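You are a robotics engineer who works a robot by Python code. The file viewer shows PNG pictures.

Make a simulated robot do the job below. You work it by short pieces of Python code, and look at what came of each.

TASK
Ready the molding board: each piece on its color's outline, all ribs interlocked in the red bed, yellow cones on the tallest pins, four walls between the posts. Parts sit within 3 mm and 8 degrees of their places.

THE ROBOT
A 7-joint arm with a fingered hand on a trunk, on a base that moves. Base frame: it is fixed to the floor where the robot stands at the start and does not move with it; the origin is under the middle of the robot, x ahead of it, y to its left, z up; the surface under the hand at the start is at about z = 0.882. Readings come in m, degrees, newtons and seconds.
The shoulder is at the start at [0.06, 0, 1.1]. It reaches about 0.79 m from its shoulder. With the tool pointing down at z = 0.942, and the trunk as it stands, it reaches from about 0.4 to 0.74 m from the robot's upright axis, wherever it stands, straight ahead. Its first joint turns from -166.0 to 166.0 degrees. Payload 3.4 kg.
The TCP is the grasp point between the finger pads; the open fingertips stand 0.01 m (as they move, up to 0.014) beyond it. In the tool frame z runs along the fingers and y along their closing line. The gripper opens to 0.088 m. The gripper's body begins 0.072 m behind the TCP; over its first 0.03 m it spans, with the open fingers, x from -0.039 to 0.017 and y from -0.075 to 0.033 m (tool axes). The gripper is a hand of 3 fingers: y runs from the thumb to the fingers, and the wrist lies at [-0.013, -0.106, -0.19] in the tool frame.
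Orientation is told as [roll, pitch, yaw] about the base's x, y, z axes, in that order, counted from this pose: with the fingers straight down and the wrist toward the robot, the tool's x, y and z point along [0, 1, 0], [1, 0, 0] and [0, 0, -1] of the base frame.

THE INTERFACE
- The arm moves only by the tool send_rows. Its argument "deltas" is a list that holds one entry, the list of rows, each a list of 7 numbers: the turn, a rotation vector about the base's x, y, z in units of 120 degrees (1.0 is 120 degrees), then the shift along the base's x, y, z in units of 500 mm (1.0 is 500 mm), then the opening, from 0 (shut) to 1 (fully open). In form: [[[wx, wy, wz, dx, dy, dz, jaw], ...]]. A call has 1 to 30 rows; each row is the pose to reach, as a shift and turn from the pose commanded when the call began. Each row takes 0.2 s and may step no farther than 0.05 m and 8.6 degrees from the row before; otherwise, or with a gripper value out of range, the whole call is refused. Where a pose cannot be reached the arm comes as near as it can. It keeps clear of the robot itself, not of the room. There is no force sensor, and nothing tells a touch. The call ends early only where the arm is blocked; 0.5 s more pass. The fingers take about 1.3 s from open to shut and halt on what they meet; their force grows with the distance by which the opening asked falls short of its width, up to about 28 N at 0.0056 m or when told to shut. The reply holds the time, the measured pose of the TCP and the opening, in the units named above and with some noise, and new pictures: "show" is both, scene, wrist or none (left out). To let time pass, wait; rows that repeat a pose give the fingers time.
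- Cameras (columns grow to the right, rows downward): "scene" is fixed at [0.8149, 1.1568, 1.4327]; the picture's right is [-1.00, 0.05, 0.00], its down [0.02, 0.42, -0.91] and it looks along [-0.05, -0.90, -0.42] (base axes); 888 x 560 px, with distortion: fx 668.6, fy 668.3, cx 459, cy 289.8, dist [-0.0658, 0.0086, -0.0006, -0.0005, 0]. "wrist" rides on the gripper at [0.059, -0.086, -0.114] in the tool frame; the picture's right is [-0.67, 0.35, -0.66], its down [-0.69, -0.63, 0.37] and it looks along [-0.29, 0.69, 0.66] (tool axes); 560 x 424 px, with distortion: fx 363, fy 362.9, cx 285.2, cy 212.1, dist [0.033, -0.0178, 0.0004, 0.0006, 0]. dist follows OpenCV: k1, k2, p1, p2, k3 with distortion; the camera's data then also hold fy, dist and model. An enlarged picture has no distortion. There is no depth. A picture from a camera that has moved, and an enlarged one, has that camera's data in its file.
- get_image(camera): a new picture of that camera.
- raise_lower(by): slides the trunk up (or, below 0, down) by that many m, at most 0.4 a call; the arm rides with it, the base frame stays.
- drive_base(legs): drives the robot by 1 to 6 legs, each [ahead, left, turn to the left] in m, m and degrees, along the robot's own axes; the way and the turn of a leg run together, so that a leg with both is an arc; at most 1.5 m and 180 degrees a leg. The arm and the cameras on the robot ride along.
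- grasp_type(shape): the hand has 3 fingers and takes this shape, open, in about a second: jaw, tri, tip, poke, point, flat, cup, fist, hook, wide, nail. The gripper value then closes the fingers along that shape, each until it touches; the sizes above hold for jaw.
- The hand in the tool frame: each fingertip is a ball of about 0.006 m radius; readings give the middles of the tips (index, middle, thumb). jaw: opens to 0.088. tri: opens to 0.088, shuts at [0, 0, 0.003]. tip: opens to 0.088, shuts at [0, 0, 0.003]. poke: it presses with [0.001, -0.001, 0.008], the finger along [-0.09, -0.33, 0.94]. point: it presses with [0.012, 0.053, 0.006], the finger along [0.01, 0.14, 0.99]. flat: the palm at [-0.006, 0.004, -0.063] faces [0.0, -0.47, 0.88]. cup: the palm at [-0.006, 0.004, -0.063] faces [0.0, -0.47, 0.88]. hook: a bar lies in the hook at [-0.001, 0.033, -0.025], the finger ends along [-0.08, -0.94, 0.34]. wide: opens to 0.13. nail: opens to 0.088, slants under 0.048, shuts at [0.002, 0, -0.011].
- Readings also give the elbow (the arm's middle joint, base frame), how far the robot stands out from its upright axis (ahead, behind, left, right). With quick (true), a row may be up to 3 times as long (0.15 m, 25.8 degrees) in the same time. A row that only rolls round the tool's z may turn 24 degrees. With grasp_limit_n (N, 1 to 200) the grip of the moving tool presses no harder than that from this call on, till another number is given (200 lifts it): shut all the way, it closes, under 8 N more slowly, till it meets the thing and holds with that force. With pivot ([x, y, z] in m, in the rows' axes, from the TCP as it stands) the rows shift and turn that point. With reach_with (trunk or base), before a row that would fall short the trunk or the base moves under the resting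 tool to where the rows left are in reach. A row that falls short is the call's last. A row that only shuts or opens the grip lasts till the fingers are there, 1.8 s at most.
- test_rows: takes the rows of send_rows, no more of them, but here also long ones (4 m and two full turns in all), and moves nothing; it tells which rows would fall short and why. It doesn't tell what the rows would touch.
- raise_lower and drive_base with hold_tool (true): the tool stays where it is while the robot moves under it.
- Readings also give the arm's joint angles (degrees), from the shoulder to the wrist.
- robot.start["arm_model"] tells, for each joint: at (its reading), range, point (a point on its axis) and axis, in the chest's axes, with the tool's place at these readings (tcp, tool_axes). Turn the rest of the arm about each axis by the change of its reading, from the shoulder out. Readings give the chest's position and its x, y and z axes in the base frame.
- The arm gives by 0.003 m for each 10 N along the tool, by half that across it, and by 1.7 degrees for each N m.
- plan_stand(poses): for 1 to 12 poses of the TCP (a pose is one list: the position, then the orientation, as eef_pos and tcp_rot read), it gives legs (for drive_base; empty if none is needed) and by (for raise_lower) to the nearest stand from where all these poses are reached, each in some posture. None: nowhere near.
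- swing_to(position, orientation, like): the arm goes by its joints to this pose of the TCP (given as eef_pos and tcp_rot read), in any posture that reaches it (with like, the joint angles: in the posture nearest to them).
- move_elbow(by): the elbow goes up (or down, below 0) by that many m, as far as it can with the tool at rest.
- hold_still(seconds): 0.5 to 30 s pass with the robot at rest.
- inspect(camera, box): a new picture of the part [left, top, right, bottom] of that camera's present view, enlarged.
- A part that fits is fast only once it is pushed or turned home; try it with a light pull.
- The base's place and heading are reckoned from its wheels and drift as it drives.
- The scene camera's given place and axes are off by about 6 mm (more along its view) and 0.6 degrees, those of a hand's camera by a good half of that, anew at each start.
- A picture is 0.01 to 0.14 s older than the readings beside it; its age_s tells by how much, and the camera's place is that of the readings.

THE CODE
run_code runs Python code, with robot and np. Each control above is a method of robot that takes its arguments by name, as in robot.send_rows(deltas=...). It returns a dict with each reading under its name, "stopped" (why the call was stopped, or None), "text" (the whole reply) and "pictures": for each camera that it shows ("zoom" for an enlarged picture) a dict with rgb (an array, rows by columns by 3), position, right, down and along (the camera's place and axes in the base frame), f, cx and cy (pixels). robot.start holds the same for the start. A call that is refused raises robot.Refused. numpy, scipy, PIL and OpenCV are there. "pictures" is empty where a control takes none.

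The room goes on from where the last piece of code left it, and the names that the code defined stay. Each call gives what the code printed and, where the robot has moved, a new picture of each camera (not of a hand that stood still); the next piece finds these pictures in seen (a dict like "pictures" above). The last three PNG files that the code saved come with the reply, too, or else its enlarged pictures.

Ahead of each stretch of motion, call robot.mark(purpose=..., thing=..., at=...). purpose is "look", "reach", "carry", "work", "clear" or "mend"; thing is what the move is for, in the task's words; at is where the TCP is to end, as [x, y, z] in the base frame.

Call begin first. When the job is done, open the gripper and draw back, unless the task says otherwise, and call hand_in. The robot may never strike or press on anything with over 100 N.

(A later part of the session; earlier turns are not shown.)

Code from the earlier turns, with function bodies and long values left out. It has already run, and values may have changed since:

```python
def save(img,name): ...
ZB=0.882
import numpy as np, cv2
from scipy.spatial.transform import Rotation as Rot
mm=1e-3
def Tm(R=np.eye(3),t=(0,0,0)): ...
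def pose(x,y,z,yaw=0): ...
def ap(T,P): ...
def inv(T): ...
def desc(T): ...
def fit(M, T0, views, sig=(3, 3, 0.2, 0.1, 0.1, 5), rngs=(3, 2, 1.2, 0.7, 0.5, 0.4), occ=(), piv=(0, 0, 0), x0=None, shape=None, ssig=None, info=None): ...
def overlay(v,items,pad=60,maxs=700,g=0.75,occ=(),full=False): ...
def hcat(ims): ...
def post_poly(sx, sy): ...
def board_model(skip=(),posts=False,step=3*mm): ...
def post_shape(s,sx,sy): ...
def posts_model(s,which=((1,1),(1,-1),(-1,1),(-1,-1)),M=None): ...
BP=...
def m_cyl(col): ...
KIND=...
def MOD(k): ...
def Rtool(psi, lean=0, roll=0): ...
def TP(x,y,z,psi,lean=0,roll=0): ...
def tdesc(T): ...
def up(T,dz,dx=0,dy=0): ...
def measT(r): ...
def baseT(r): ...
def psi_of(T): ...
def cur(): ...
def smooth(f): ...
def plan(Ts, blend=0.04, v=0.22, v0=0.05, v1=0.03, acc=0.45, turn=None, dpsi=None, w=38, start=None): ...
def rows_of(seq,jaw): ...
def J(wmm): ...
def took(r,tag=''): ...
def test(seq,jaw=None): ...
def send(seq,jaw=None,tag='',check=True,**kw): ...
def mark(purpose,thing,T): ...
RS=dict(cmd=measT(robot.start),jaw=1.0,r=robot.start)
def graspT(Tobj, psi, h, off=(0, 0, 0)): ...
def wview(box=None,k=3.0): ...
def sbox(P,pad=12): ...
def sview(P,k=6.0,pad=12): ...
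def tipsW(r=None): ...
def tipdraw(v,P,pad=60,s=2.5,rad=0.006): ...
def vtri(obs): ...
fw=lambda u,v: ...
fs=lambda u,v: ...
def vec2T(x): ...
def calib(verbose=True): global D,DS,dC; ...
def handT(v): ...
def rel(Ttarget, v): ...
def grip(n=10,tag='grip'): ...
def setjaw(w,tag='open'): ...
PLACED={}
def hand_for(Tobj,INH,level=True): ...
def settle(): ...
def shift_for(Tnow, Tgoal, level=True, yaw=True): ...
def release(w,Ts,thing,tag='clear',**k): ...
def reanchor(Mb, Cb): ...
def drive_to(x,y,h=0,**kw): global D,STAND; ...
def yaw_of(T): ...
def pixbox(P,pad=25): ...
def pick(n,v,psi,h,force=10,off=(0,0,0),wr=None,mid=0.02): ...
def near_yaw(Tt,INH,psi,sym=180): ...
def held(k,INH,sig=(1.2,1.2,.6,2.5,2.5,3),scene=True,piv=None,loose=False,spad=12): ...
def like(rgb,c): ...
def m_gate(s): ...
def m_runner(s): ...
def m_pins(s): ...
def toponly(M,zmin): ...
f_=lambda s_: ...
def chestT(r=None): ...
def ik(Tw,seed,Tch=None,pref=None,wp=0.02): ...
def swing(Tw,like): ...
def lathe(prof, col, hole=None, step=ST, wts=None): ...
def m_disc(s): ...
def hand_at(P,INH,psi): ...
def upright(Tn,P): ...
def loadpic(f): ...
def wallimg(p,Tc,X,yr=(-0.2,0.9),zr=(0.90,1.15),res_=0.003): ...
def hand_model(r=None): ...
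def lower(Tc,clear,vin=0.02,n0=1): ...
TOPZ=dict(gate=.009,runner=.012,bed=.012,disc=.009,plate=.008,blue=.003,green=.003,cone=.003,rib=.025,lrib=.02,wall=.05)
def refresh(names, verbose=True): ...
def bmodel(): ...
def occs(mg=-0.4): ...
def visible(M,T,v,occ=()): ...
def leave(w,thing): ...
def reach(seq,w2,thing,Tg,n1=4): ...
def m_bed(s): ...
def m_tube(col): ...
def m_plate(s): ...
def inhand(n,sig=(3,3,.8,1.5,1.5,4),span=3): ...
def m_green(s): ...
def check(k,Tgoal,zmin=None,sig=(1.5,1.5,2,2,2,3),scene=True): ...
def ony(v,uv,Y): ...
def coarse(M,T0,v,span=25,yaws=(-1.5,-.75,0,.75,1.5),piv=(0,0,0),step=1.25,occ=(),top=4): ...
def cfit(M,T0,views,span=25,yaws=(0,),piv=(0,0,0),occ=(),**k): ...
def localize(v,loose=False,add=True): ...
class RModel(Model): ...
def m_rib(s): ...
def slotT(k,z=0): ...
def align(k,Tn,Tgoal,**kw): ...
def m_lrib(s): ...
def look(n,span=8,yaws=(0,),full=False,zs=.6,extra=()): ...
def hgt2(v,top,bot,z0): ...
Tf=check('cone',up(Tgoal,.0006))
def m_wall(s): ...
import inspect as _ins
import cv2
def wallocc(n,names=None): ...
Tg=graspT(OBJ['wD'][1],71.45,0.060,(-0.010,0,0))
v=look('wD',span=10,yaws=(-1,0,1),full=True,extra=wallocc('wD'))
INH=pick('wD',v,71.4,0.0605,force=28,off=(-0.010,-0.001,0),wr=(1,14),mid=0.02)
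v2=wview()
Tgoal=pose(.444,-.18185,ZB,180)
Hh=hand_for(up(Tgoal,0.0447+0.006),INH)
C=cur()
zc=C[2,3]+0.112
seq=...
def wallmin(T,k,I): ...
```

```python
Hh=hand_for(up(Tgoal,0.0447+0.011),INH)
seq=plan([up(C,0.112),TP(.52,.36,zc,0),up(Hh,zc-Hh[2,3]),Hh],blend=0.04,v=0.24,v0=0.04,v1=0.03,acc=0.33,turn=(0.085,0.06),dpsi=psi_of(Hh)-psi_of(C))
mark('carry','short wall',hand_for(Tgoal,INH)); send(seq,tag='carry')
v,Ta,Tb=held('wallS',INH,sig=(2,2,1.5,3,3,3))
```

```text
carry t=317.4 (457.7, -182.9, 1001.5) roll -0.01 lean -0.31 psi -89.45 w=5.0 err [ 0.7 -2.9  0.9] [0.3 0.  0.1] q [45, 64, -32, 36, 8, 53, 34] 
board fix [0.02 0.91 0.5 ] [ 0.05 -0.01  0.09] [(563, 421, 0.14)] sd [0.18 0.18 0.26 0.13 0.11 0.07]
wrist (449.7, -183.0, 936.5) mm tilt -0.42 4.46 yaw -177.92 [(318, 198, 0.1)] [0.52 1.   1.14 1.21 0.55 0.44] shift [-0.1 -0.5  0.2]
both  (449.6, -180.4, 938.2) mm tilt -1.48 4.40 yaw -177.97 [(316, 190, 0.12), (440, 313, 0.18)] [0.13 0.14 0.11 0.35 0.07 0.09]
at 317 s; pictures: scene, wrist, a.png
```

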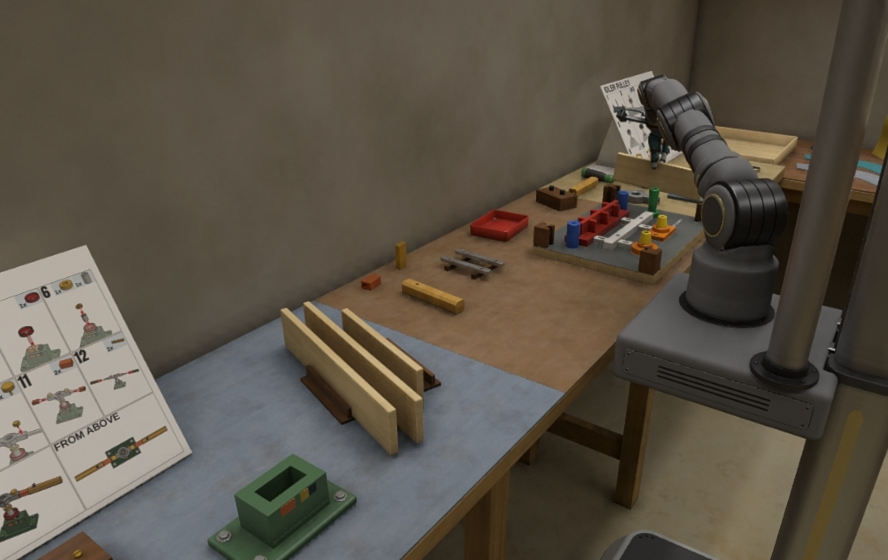

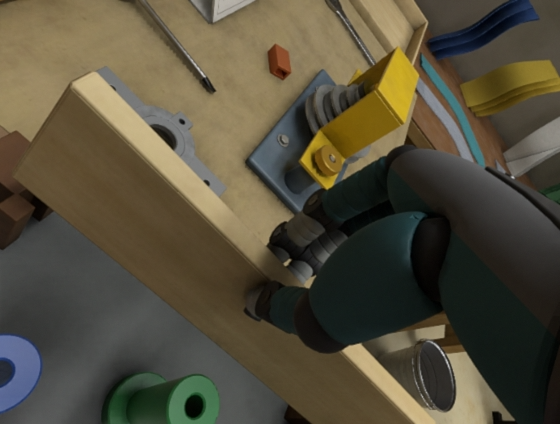

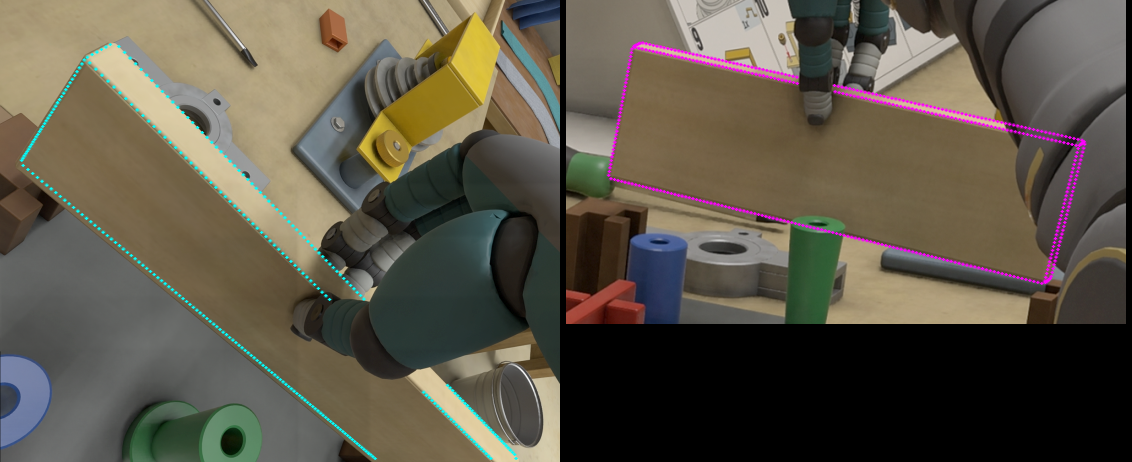

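```python
def wfit(k,T0,vs,piv,starts=None,sig=(3,3,3,3,3,3),extra=()):
    M=MOD(k); oc=occs()+[(BP,np.eye(4),0)]+list(extra); R0_=T0[:3,:3]; outs=[]
    for a,dz,dy in (starts or [(a,dz,0) for a in (-3,-1.5,0,1.5,3) for dz in (-1,0,1)]):
        Ts=T0@Tm(np.eye(3),np.array(piv))@Tm(Rot.from_euler('x',a,degrees=True).as_matrix(),np.array([0,dy*mm,dz*mm]))@Tm(np.eye(3),-np.array(piv))
        outs.append(fit(M,Ts,vs,sig=sig,piv=piv,rngs=(1.5,1,.7,.5,.4),occ=oc))
    outs.sort(key=lambda o:-o['score'])
    for o in outs[:3]: print('  ',desc(o['T']),o['stats'],round(o['score'],1),np.round(o['sd'],2))
    return outs[0]['T']
def ends(k,T):
    L=KIND[k][1][0]/2; return np.round(ap(T,np.array([[-L,0,0],[L,0,0.]]))*1000,2).tolist()
v=RS['v']; s=RS['s']
T1=wfit('wallS',Tb,[v,s],inv(INH)[:3,3]); print(ends('wallS',T1))
T2=wfit('wallS',Tb,[v],inv(INH)[:3,3]); print(ends('wallS',T2))
print(np.round(np.array(RS['r']['fingertips'])*1000,1).tolist())
save(overlay(v,[(MOD('wallS'),T1,(0,255,255))],pad=110,maxs=1200),'a.png')
save(overlay(s,[(MOD('wallS'),T1,(0,255,255))],pad=110,maxs=1200),'b.png')
```

```text
(449.3, -179.5, 938.5) mm tilt -2.08 4.40 yaw -177.98 [(310, 302, 0.08), (440, 298, 0.16)] 323.7 [0.09 0.1  0.06 0.09 0.05 0.06]
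   (449.3, -179.5, 938.5) mm tilt -2.08 4.40 yaw -177.98 [(310, 302, 0.08), (440, 298, 0.16)] 323.6 [0.09 0.1  0.06 0.09 0.05 0.06]
   (449.3, -179.5, 938.5) mm tilt -2.08 4.40 yaw -177.98 [(310, 302, 0.08), (440, 297, 0.16)] 323.6 [0.09 0.1  0.06 0.09 0.05 0.06]
[[561.88, -175.51, 947.14], [336.78, -183.44, 929.8]]
   (449.3, -179.4, 938.7) mm tilt -2.00 4.36 yaw -178.00 [(312, 308, 0.08)] 174.4 [0.43 0.83 0.98 0.39 0.18 0.12]
   (449.3, -179.4, 938.6) mm tilt -2.03 4.36 yaw -178.01 [(311, 307, 0.07)] 173.8 [0.43 0.82 0.98 0.39 0.17 0.12]
   (449.3, -179.5, 938.5) mm tilt -2.08 4.36 yaw -178.01 [(310, 305, 0.07)] 173.4 [0.43 0.83 0.98 0.39 0.18 0.12]
[[561.83, -175.48, 947.25], [336.73, -183.32, 930.06]]
[[6.2, 8.3, 3.2], [-9.0, 8.2, 3.6], [-0.5, -9.8, 1.9]]
at 317 s; pictures: a.png, b.png
```

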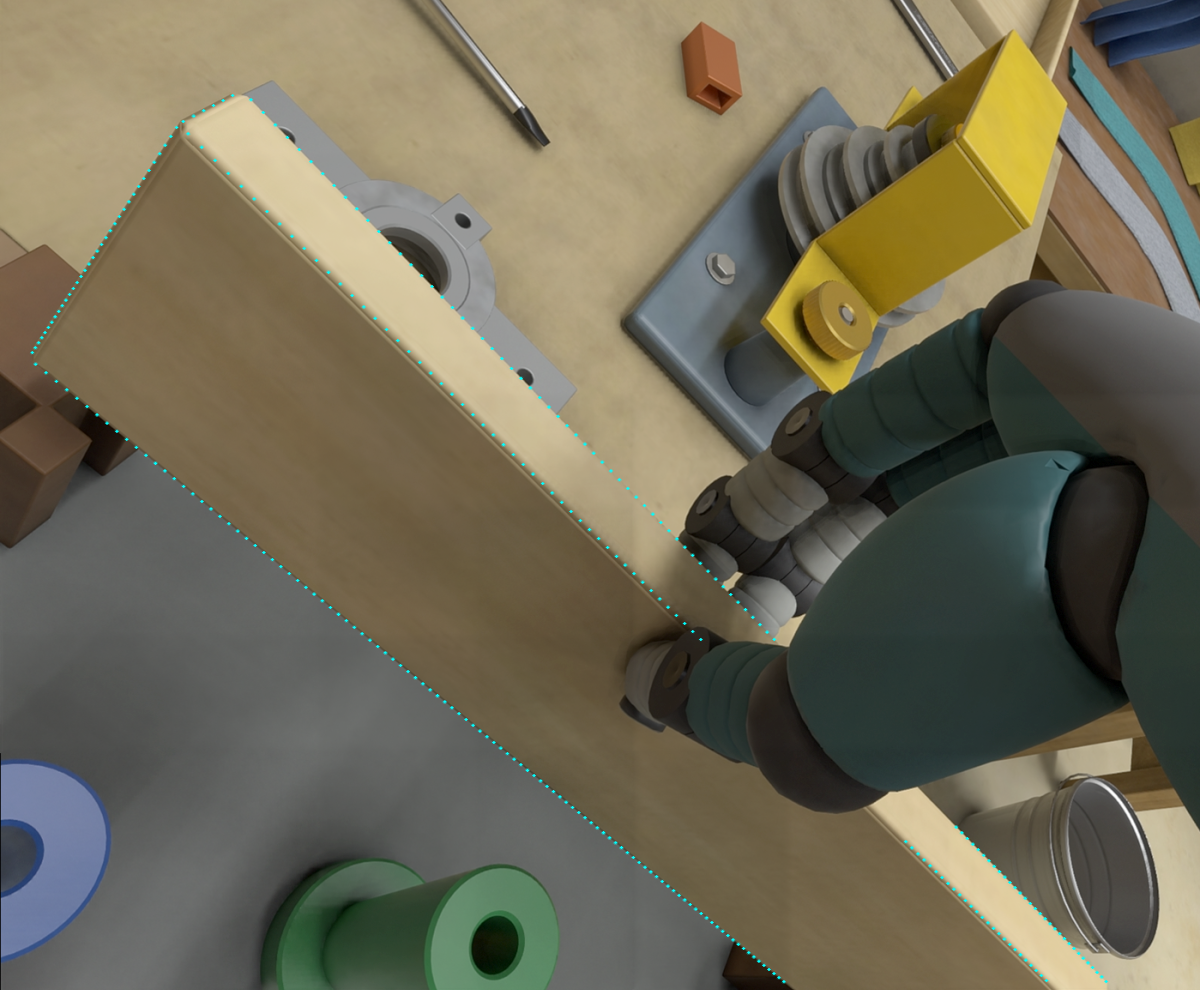

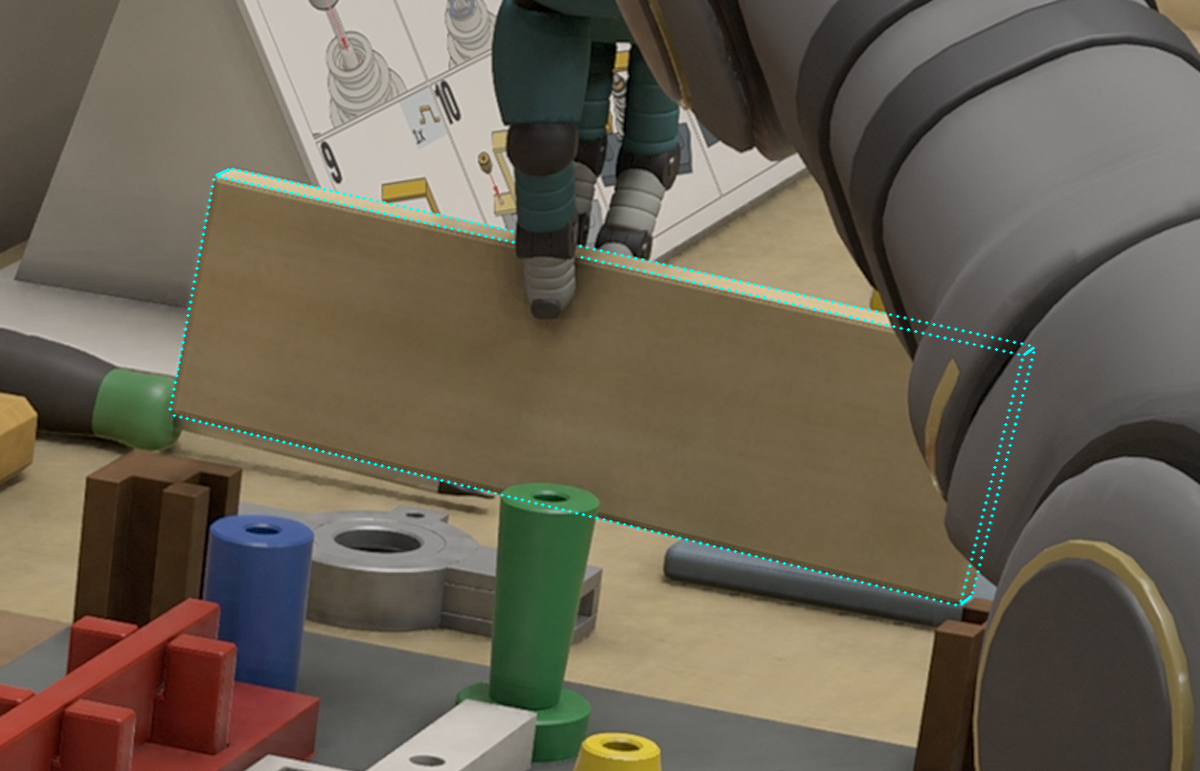

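```python
def wheld(k,I,starts=None,loose=False,scene=True,show=True):
    M=MOD(k); settle(); v=wview(); T0_=handT(v)@I
    # the held wall hides part of the board
    PLACED['_h']=(k,T0_); tz=TOPZ[k]; TOPZ[k]=0.05
    B0=PLACED.pop('_h'); 
    H=handT(v); B=bmodel(); hm=hand_model(); v['occ']=[(hm,H,1*mm),(M,T0_,1.5*mm)]+occs()
    o=cfit(B,np.eye(4),[v],span=5,sig=(2,2,1.5,.25,.25,.3),piv=H[:3,3])
    v['T']=inv(o['T'])@v['T']; v['occ']=[(hm,handT(v),1*mm)]
    print('board fix',np.round(-o['x'][:3]/mm,2),np.round(-np.degrees(o['x'][3:]),2),o['stats'],'sd',np.round(o['sd'],2))
    T0_=handT(v)@I; s=sview(ap(T0_,M.all(np.array([0,0,1.]))[:,:3]),pad=14); s['occ']=v['occ']; RS['v']=v; RS['s']=s
    piv=inv(I)[:3,3]
    Tb=wfit(k,T0_,[v,s],piv,starts=starts); print('both',ends(k,Tb))
    Ta=wfit(k,Tb,[v],piv,starts=[(0,0,0)]); print('wrist',ends(k,Ta))
    save(hcat([overlay(v,[(M,Tb,(0,255,255))],pad=110,maxs=700),overlay(s,[(M,Tb,(0,255,255))],pad=70,maxs=700)]),'a.png')
    print('in hand',desc(inv(handT(v))@Tb),'t',RS['r']['time_s'])
    return Tb
def walign(k,Tn,Tg,dt=0.6,**kw):
    I=inv(handT(RS['v']))@Tn; Tc=shift_for(Tn,Tg,level=False); C=cur(); n=max(2,int(round(dt/0.2)))
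    dr=Rot.from_matrix(Tc[:3,:3]@C[:3,:3].T).as_rotvec(); f=[(1-np.cos(np.pi*(i+1)/n))/2 for i in range(n)]
    send([Tm(Rot.from_rotvec(dr*a).as_matrix()@C[:3,:3],C[:3,3]+a*(Tc[:3,3]-C[:3,3])) for a in f],tag='align')
    return wheld(k,I,**kw)
print('in hand',desc(inv(handT(v))@T1))
Tc=shift_for(T1,up(Tgoal,.0447+.003),level=False); print(tdesc(Tc),test([Tc,up(Tc,-.048)]))
Tn=walign('wallS',T1,up(Tgoal,.0447+.003),dt=0.8)
```

```text
in hand (-8.4, -2.7, 61.7) mm tilt 178.24 -4.30 yaw 178.55
(456.6, -179.8, 991.1) roll -4.34 lean 2.19 psi -91.49 True
align t=319.5 (456.4, -182.5, 991.0) roll -4.31 lean 2.10 psi -91.51 w=4.9 err [-0.2 -2.6 -0.1] [ 0.1 -0.  -0. ] q [43, 67, -35, 33, 5, 55, 39] 
board fix [ 0.64 -0.74 -0.02] [ 0.05 -0.13  0.05] [(360, 354, 0.1)] sd [0.18 0.18 0.26 0.14 0.11 0.08]
   (441.9, -181.3, 929.8) mm tilt 0.64 -1.31 yaw 176.68 [(297, 289, 0.08), (437, 276, 0.21)] 274.2 [0.12 0.11 0.07 0.1  0.07 0.07]
   (441.9, -181.3, 929.8) mm tilt 0.65 -1.31 yaw 176.68 [(297, 289, 0.08), (437, 275, 0.21)] 274.2 [0.12 0.11 0.07 0.1  0.07 0.07]
   (441.9, -181.3, 929.8) mm tilt 0.65 -1.31 yaw 176.67 [(297, 290, 0.08), (437, 275, 0.21)] 273.5 [0.11 0.11 0.07 0.1  0.07 0.08]
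both [[554.59, -187.83, 927.25], [329.13, -174.74, 932.42]]
   (442.0, -181.4, 929.7) mm tilt 0.58 -1.31 yaw 176.68 [(297, 291, 0.07)] 153.7 [0.32 0.9  0.99 0.39 0.19 0.15]
wrist [[554.72, -187.93, 927.09], [329.25, -174.83, 932.25]]
in hand (-10.3, -3.0, 61.6) mm tilt 178.59 -2.98 yaw -178.32 t 319.5
at 319 s; pictures: scene, wrist, a.png
```

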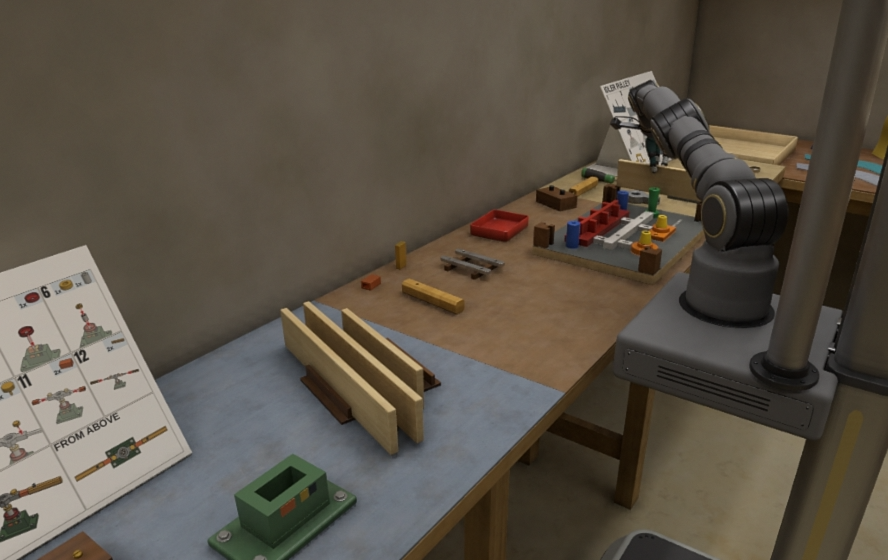

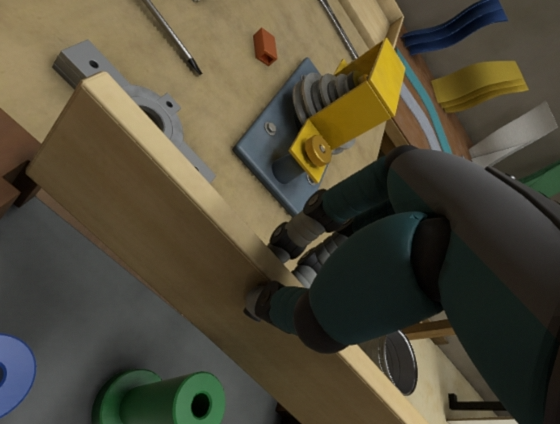

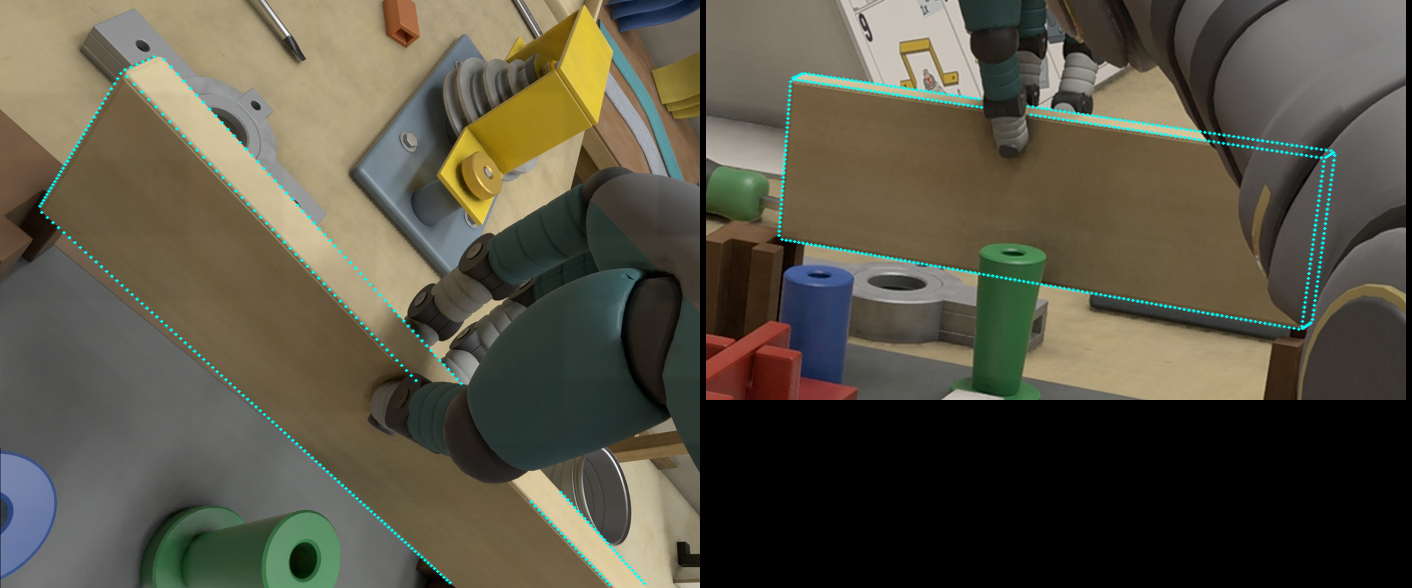

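```python
print(RS['r']['text'])
p=robot.inspect(camera='wrist',box=[200,170,400,350])['pictures']['zoom']['rgb']
q=robot.inspect(camera='scene',box=[590,110,710,215])['pictures']['zoom']['rgb']
save(hcat([p,q]),'a.png')
```

```text
time_s: 319.5
eef_pos: [0.1954, -0.4149, 0.9909]
tcp_rot: [-4.3, -2.1, -133.1]
width: 0.0049
shape: jaw
fingertips: [[0.0062, 0.0083, 0.0032], [-0.0128, 0.0075, 0.0035], [-0.0005, -0.0098, 0.0019]]
joint angles: [43.2, 67.2, -35.4, 33.0, 5.3, 55.1, 39.0]
elbow: [0.3235, -0.0263, 1.172]
joints allow a turn about the tool's z of: [0.0, -60.0]
trunk travel left (down, up): [-0.573, 0.017]
robot x, y, heading: [0.2692, 0.2677, -41.0]
stands out: [0.478, 0.275, 0.28, 0.606]
chest position: [0.2723, 0.2642, 1.0992]
chest axes: [[0.7571, -0.6533, 0.0002], [0.6533, 0.7571, 0.0004], [-0.0004, -0.0002, 1.0]]
at 319 s; pictures: a.png
```

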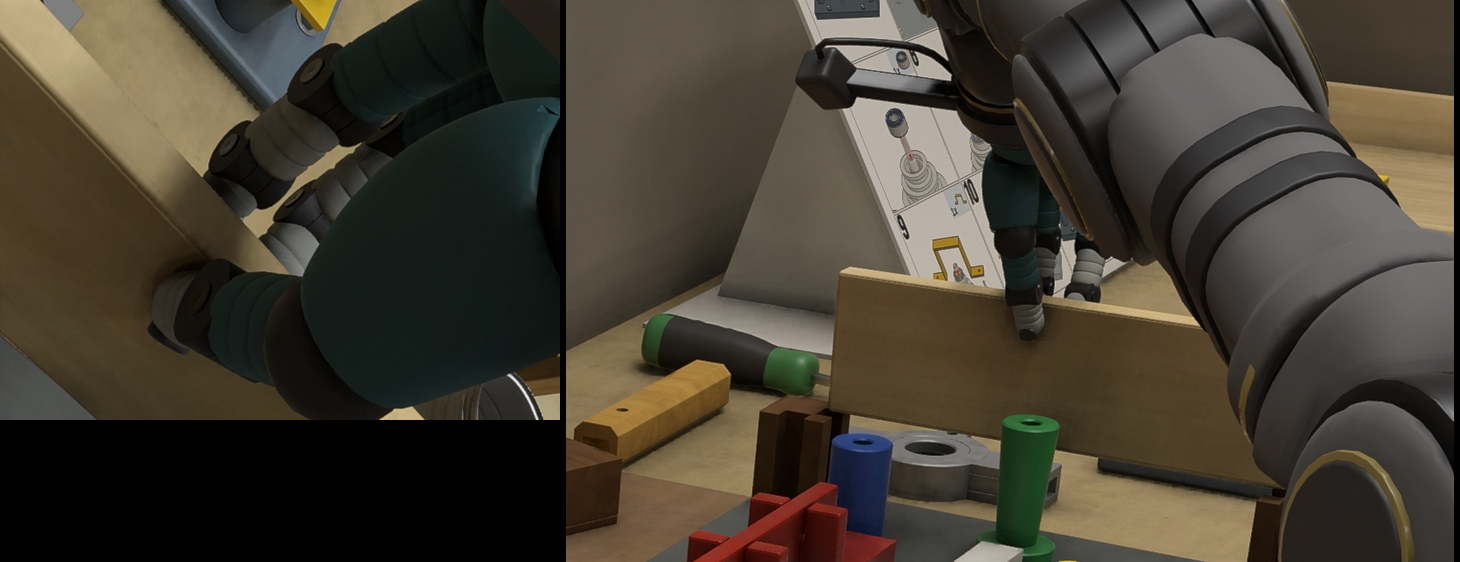

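```python
Tn=walign('wallS',Tn,up(Tgoal,.0447+.0025),dt=0.6)
print(np.round(np.array(RS['r']['fingertips'])*1000,1).tolist())
```

```text
align t=320.5 (457.6, -182.6, 991.6) roll -3.11 lean 1.10 psi -88.31 w=5.0 err [ 0.4 -2.4  0.8] [ 0.5  0.1 -0.1] q [44, 65, -33, 36, 7, 52, 34] 
board fix [ 0.22 -1.14  0.32] [-0.02 -0.03  0.02] [(381, 377, 0.1)] sd [0.16 0.18 0.26 0.15 0.11 0.09]
   (445.4, -181.4, 929.1) mm tilt -0.69 0.90 yaw -178.34 [(303, 296, 0.08), (439, 261, 0.21)] 300.2 [0.1  0.1  0.07 0.09 0.06 0.07]
   (445.4, -181.4, 929.0) mm tilt -0.69 0.90 yaw -178.33 [(303, 296, 0.08), (439, 261, 0.21)] 300.1 [0.1  0.1  0.07 0.09 0.06 0.07]
   (445.4, -181.4, 929.0) mm tilt -0.70 0.90 yaw -178.33 [(303, 296, 0.08), (439, 262, 0.2)] 300.0 [0.1  0.1  0.07 0.09 0.06 0.07]
both [[558.24, -178.11, 930.82], [332.47, -184.67, 927.28]]
   (445.4, -181.4, 929.0) mm tilt -0.72 0.81 yaw -178.40 [(303, 297, 0.08)] 170.7 [0.39 0.86 1.01 0.4  0.18 0.13]
wrist [[558.26, -178.25, 930.61], [332.47, -184.56, 927.42]]
in hand (-8.9, -3.1, 61.8) mm tilt 178.36 -3.97 yaw -179.94 t 320.5
[[5.3, 7.8, 3.8], [-8.0, 7.5, 2.9], [-0.5, -9.8, 1.9]]
at 321 s; pictures: scene, wrist, a.png
```

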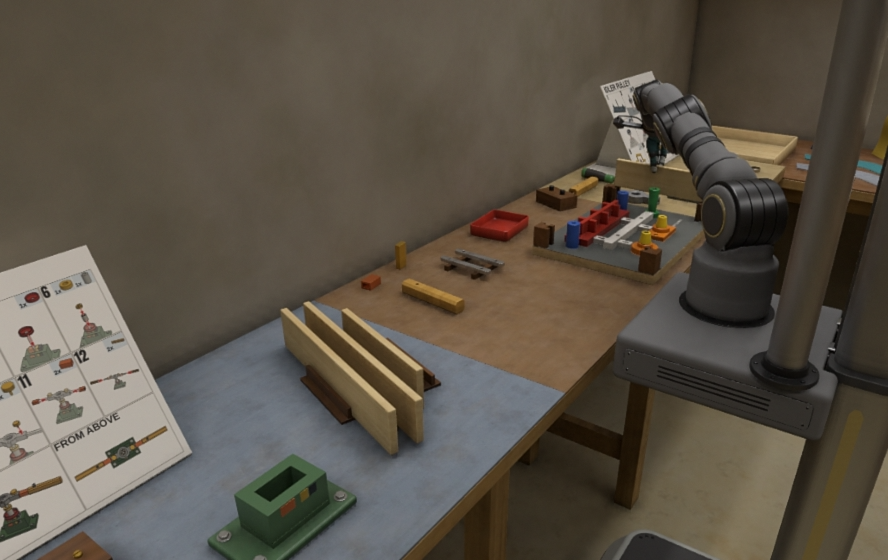

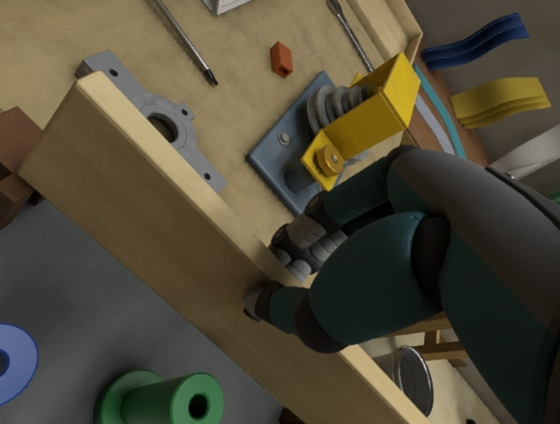

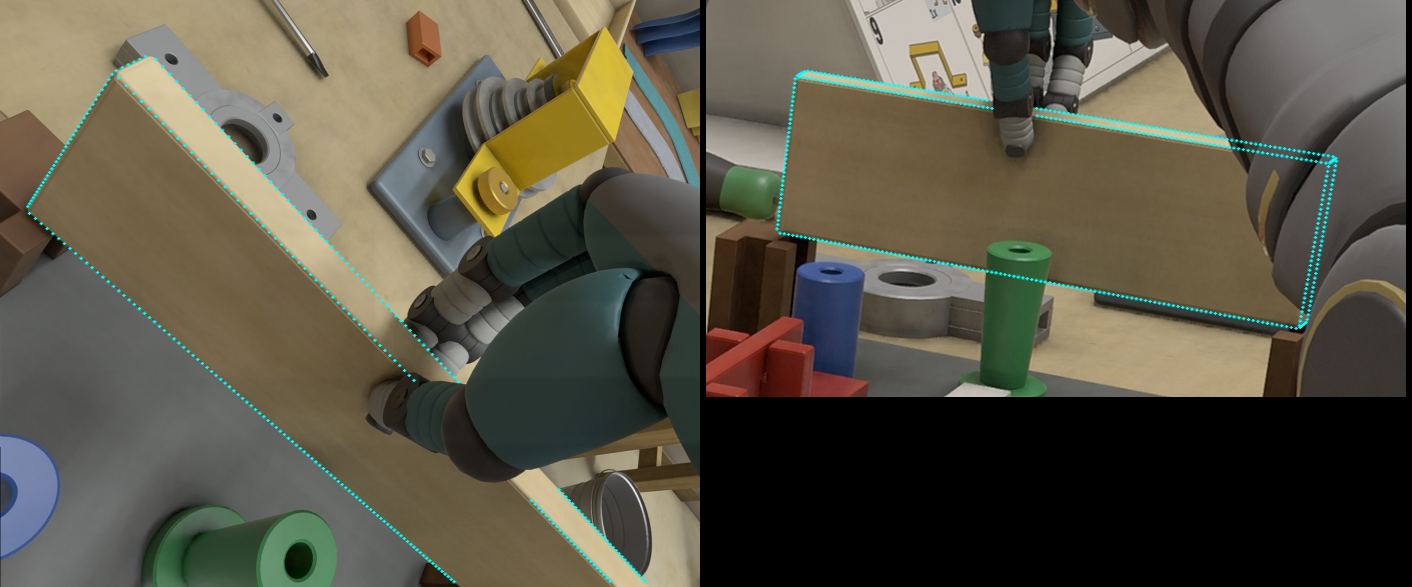

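```python
import time
ims=[]
for i in range(5):
    r=robot.get_image(camera='wrist'); ims.append(r['pictures']['wrist']['rgb'].astype(float)); print(r['text'][:300].replace('\n',' | ')); time.sleep(0.3)
g=[cv2.GaussianBlur(a.mean(2),(0,0),1.0) for a in ims]
print([round(float(np.percentile(np.abs(a-g[0]),99.5)),1) for a in g])
save(hcat([np.clip(128+4*(a-g[0]),0,255).astype(np.uint8)[...,None].repeat(3,2) for a in (g[1],g[4])]),'a.png')
```

```text
taken
taken
taken
taken
taken
[0.0, 6.5, 13.2, 2.0, 4.8]
at 321 s; pictures: a.png
```

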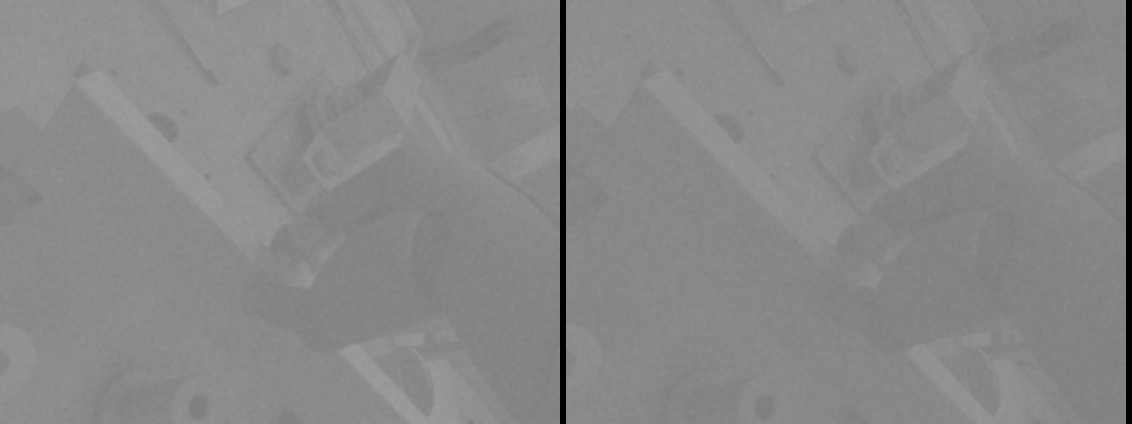

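```python
def walign(k,Tn,Tg,dt=0.6,skw={},**kw):
    I=inv(handT(RS['v']))@Tn; Tc=shift_for(Tn,Tg,level=False); C=cur(); n=max(2,int(round(dt/0.2)))
    dr=Rot.from_matrix(Tc[:3,:3]@C[:3,:3].T).as_rotvec(); f=[(1-np.cos(np.pi*(i+1)/n))/2 for i in range(n)]
    send([Tm(Rot.from_rotvec(dr*a).as_matrix()@C[:3,:3],C[:3,3]+a*(Tc[:3,3]-C[:3,3])) for a in f],tag='align',**skw)
    print('tips',np.round(np.array(RS['r']['fingertips'])*1000,1).tolist())
    return wheld(k,I,**kw)
Tn=walign('wallS',Tn,up(Tgoal,.0447+.003),dt=0.6,skw=dict(grasp_limit_n=13))
```

```text
align t=321.7 (456.3, -182.0, 991.5) roll -4.01 lean 1.60 psi -89.91 w=6.4 err [-0.5 -1.8  0.3] [ 0.7  0.1 -0.1] q [43, 66, -34, 35, 6, 54, 37] 
tips [[3.5, 7.8, 3.1], [-8.1, 7.9, 2.5], [-0.8, -12.6, 3.3]]
board fix [-1.88 -0.74  0.67] [ 0.    0.04 -0.07] [(381, 371, 0.11)] sd [0.17 0.18 0.26 0.14 0.11 0.08]
   (444.1, -183.9, 929.7) mm tilt 3.51 1.43 yaw 178.20 [(295, 260, 0.09), (438, 171, 0.31)] 195.8 [0.15 0.17 0.15 0.12 0.14 0.1 ]
   (444.0, -183.9, 929.9) mm tilt 3.48 1.34 yaw 178.15 [(296, 254, 0.1), (438, 163, 0.32)] 192.8 [0.14 0.16 0.13 0.13 0.11 0.09]
   (444.0, -183.8, 929.9) mm tilt 3.49 1.32 yaw 178.14 [(296, 251, 0.11), (438, 160, 0.32)] 191.6 [0.14 0.16 0.12 0.13 0.1  0.09]
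both [[556.93, -187.49, 932.54], [331.22, -180.4, 926.89]]
   (444.4, -184.2, 929.2) mm tilt 3.53 1.98 yaw 178.49 [(298, 294, 0.07)] 153.3 [0.33 0.87 0.96 0.36 0.2  0.14]
wrist [[557.24, -187.2, 933.11], [331.56, -181.25, 925.31]]
in hand (-8.4, -0.7, 61.8) mm tilt -178.13 -5.28 yaw -178.07 t 321.7
at 322 s; pictures: scene, wrist, a.png
```

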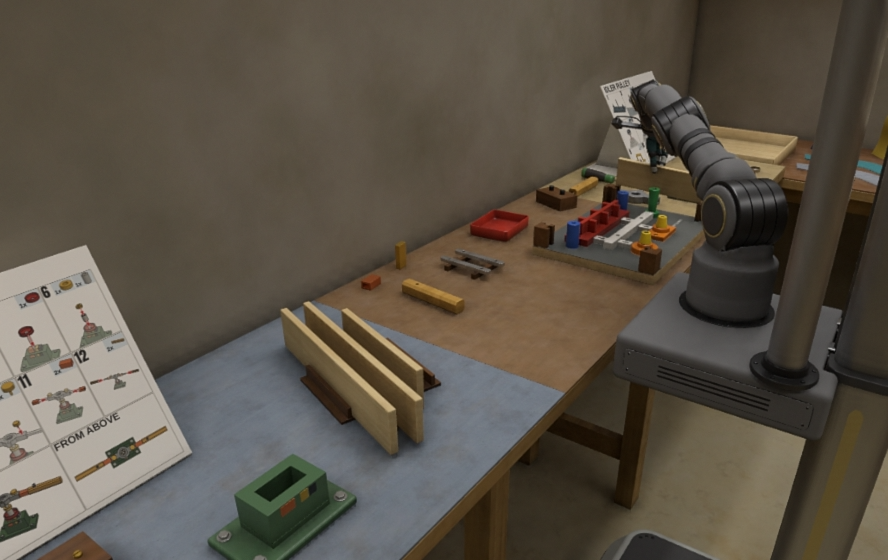

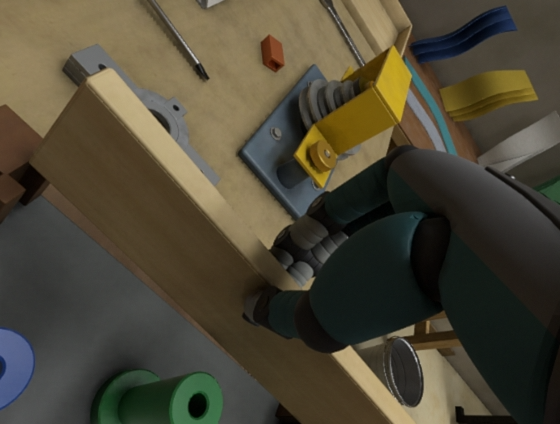

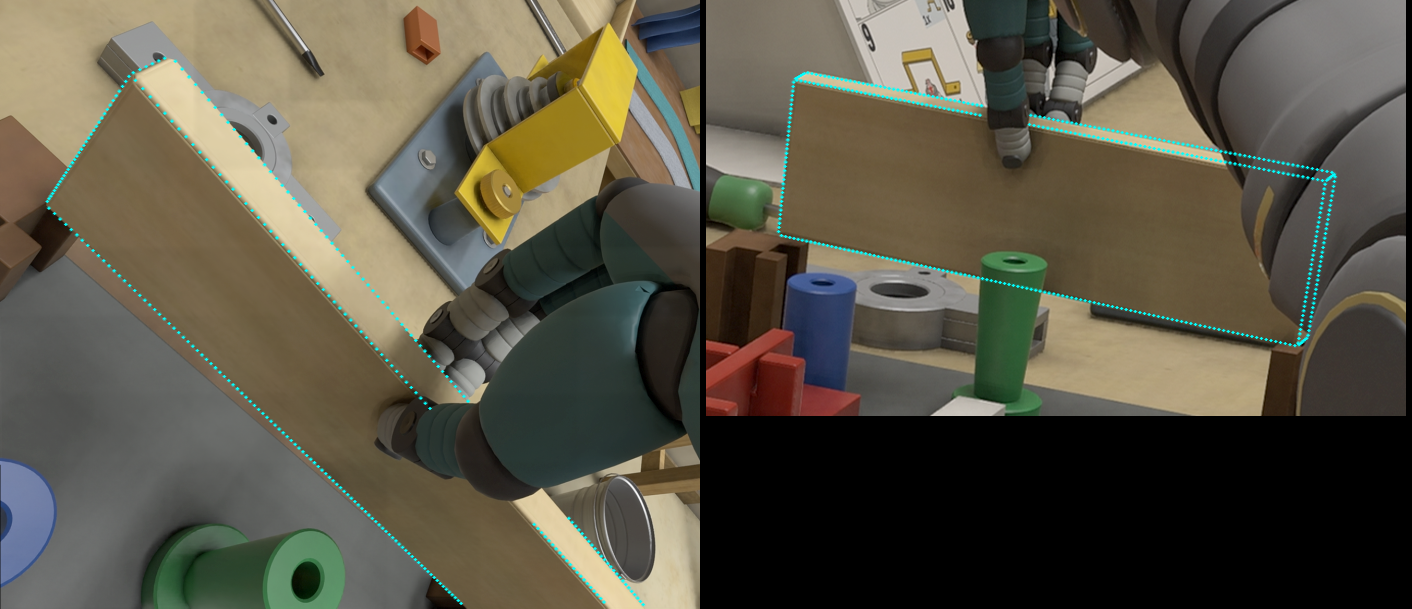

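```python
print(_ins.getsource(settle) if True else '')
I=inv(handT(RS['v']))@Tn
Tn=wheld('wallS',I,starts=[(a,dz,dy) for a in (-2,0,2) for dz in (-1,0,1) for dy in (-1,1)])
```

```text
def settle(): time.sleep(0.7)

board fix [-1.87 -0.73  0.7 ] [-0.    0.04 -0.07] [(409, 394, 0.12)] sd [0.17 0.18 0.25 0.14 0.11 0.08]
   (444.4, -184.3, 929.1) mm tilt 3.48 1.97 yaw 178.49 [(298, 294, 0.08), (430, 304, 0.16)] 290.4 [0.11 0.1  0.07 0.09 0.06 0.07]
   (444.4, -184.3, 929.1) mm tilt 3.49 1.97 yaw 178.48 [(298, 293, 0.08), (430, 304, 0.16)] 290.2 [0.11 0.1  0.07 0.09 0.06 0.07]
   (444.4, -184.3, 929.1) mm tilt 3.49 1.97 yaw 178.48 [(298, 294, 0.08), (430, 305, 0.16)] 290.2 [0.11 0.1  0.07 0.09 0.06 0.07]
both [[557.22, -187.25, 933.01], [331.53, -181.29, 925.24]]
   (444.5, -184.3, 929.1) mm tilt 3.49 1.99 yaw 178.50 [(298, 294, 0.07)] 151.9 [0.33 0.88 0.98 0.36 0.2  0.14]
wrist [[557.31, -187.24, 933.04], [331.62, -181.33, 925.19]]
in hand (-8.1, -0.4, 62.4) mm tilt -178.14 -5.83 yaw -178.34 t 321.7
at 322 s; pictures: a.png
```

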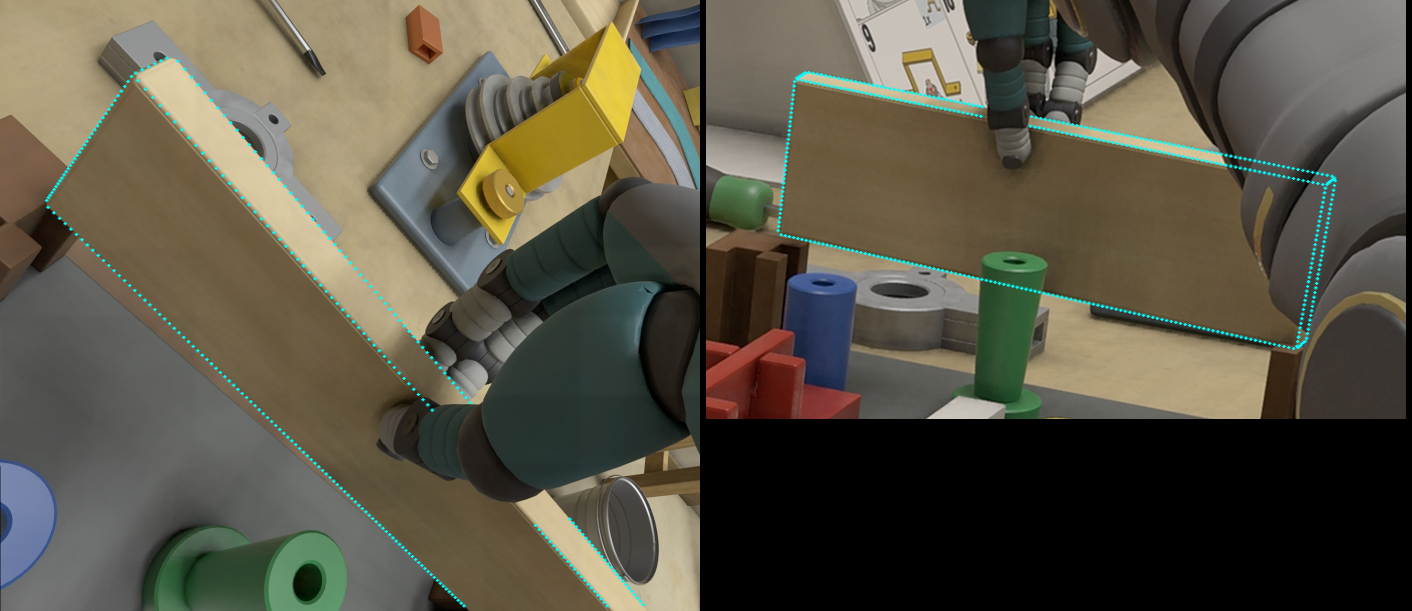

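```python
def pitched(T,deg,dz): return up(T,dz)@Tm(Rot.from_euler('y',deg,degrees=True).as_matrix(),np.zeros(3))
G=pitched(up(Tgoal,0,0.0001,0),1.65,0.92575-ZB); print(ends('wallS',G)); Tc=shift_for(Tn,G,level=False); print(tdesc(Tc),test([Tc,up(Tc,-.044)]))
ST12=[(a,dz,dy) for a in (-2,0,2) for dz in (-1,0,1) for dy in (-1,1)]
Tn=walign('wallS',Tn,G,dt=0.8,starts=ST12)
```

```text
[[557.0, -181.85, 929.0], [331.2, -181.85, 922.5]]
(456.8, -181.3, 987.9) roll -4.13 lean -1.21 psi -88.23 True
align t=323.0 (457.3, -183.8, 989.0) roll -4.11 lean -1.50 psi -88.32 w=7.8 err [ 0.5 -2.5  1.1] [ 0.3 -0.  -0.1] q [48, 72, -32, 22, 8, 61, 34] 
tips [[3.5, 7.8, 3.1], [-8.1, 7.9, 2.5], [0.7, -11.1, 2.1]]
board fix [-1.51 -0.81  0.74] [-0.07 -0.01  0.01] [(442, 428, 0.11)] sd [0.18 0.17 0.27 0.14 0.12 0.08]
   (445.9, -180.7, 926.8) mm tilt -0.79 2.14 yaw -179.77 [(296, 294, 0.07), (426, 258, 0.18)] 300.0 [0.1  0.1  0.07 0.09 0.06 0.07]
   (445.9, -180.7, 926.8) mm tilt -0.79 2.14 yaw -179.77 [(296, 294, 0.07), (426, 258, 0.18)] 299.9 [0.1  0.1  0.07 0.09 0.06 0.07]
   (445.9, -180.7, 926.8) mm tilt -0.79 2.14 yaw -179.77 [(296, 294, 0.07), (426, 261, 0.18)] 299.9 [0.1  0.1  0.07 0.09 0.06 0.07]
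both [[558.81, -180.25, 930.99], [333.06, -181.16, 922.57]]
   (446.0, -180.7, 926.7) mm tilt -0.81 2.15 yaw -179.76 [(295, 293, 0.07)] 164.8 [0.37 0.86 1.07 0.4  0.2  0.13]
wrist [[558.83, -180.27, 930.94], [333.09, -181.21, 922.46]]
in hand (-7.5, -1.7, 62.0) mm tilt -179.32 -6.18 yaw -178.53 t 323.0
at 323 s; pictures: scene, wrist, a.png
```

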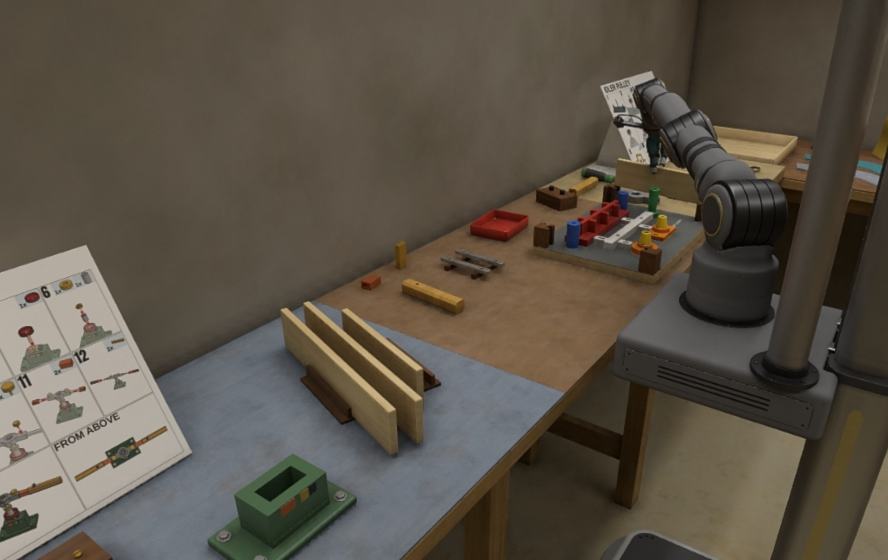

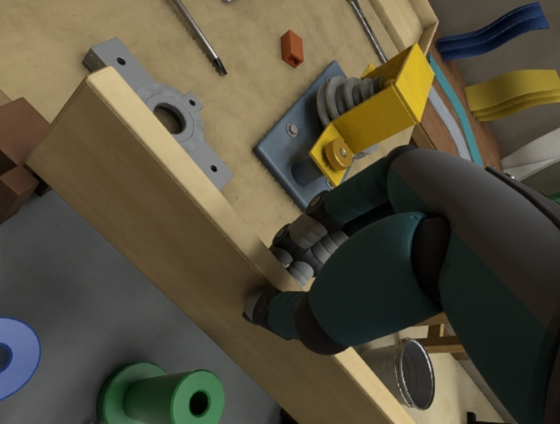

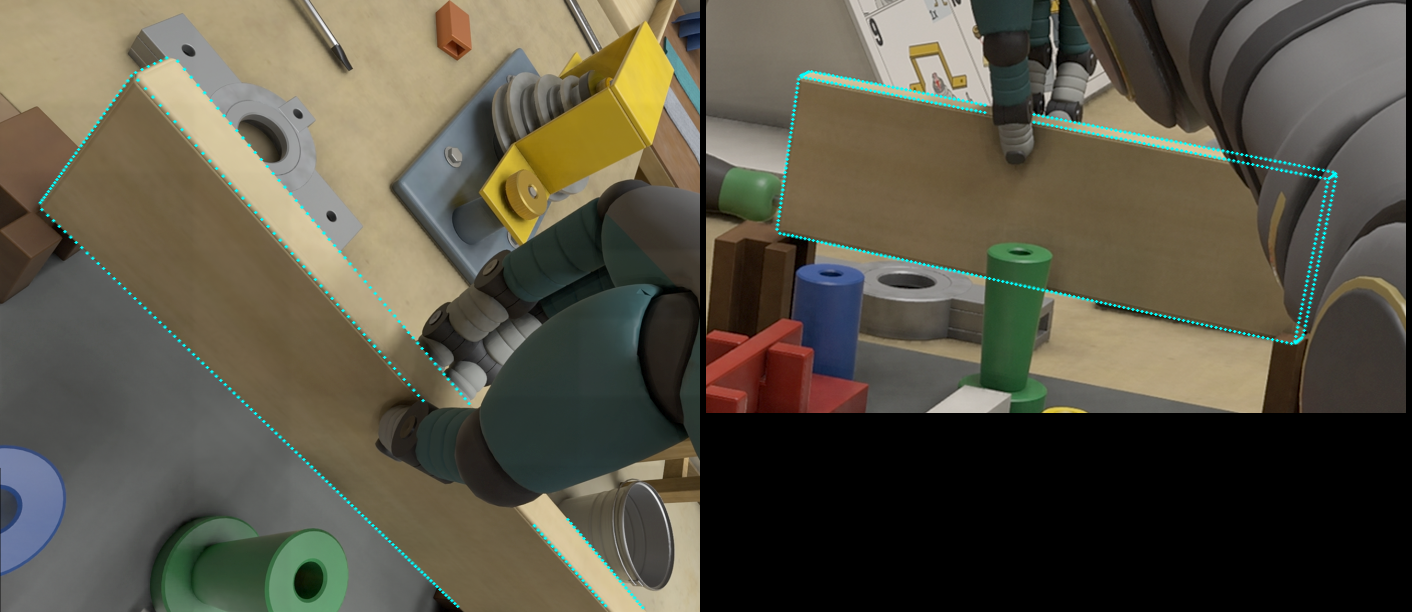

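```python
def interp(A,B,n,ease=False):
    dr=Rot.from_matrix(B[:3,:3]@A[:3,:3].T).as_rotvec(); f=[(1-np.cos(np.pi*(i+1)/n))/2 if ease else (i+1)/n for i in range(n)]
    return [Tm(Rot.from_rotvec(dr*a).as_matrix()@A[:3,:3],A[:3,3]+a*(B[:3,3]-A[:3,3])) for a in f]
def wmove(k,Tn,Gs,ns,tag='enter',skw={},**kw):
    I=inv(handT(RS['v']))@Tn; A=cur(); seq=[]
    for G,n in zip(Gs,ns):
        B=shift_for(Tn,G,level=False); seq+=interp(A,B,n); A=B
    send(seq,tag=tag,**skw); print('tips',np.round(np.array(RS['r']['fingertips'])*1000,1).tolist())
    return wheld(k,I,starts=ST12,**kw)
G1=pitched(up(Tgoal,0,-0.0004,0),1.8,0.9255-ZB); G2=pitched(up(Tgoal,0,-0.0004,0),0.7,0.9200-ZB); print(ends('wallS',G1),ends('wallS',G2))
Tn=wmove('wallS',Tn,[G1,G2],[2,3])
```

```text
[[556.49, -181.85, 929.05], [330.71, -181.85, 921.95]] [[556.54, -181.85, 921.38], [330.66, -181.85, 918.62]]
enter t=324.4 (455.5, -184.9, 981.6) roll -5.71 lean -1.20 psi -88.82 w=7.8 err [-0.5 -3.2  0.8] [ 0.7  0.1 -0.3] q [49, 74, -33, 20, 7, 62, 35] 
tips [[3.5, 7.8, 3.1], [-8.1, 7.9, 2.5], [0.7, -11.1, 2.1]]
board fix [-0.22 -0.35  0.  ] [0.02 0.   0.03] [(405, 396, 0.1)] sd [0.17 0.16 0.27 0.14 0.13 0.09]
   (443.2, -181.4, 919.2) mm tilt -0.27 0.84 yaw 179.87 [(293, 286, 0.09), (415, 241, 0.19)] 289.6 [0.1  0.1  0.06 0.09 0.06 0.07]
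   (443.2, -181.4, 919.2) mm tilt -0.27 0.84 yaw 179.87 [(293, 286, 0.09), (415, 241, 0.19)] 289.4 [0.1  0.1  0.06 0.09 0.06 0.07]
   (443.2, -181.4, 919.2) mm tilt -0.28 0.84 yaw 179.87 [(293, 286, 0.09), (415, 240, 0.19)] 289.3 [0.1  0.1  0.06 0.09 0.06 0.07]
both [[556.1, -181.65, 920.83], [330.23, -181.15, 917.5]]
   (443.5, -181.6, 918.7) mm tilt -0.43 0.98 yaw 179.95 [(295, 291, 0.08)] 159.9 [0.33 0.85 1.03 0.39 0.19 0.13]
wrist [[556.39, -181.71, 920.62], [330.52, -181.52, 916.77]]
in hand (-7.3, -1.6, 62.0) mm tilt -179.29 -6.38 yaw -178.65 t 324.4
at 324 s; pictures: scene, wrist, a.png
```

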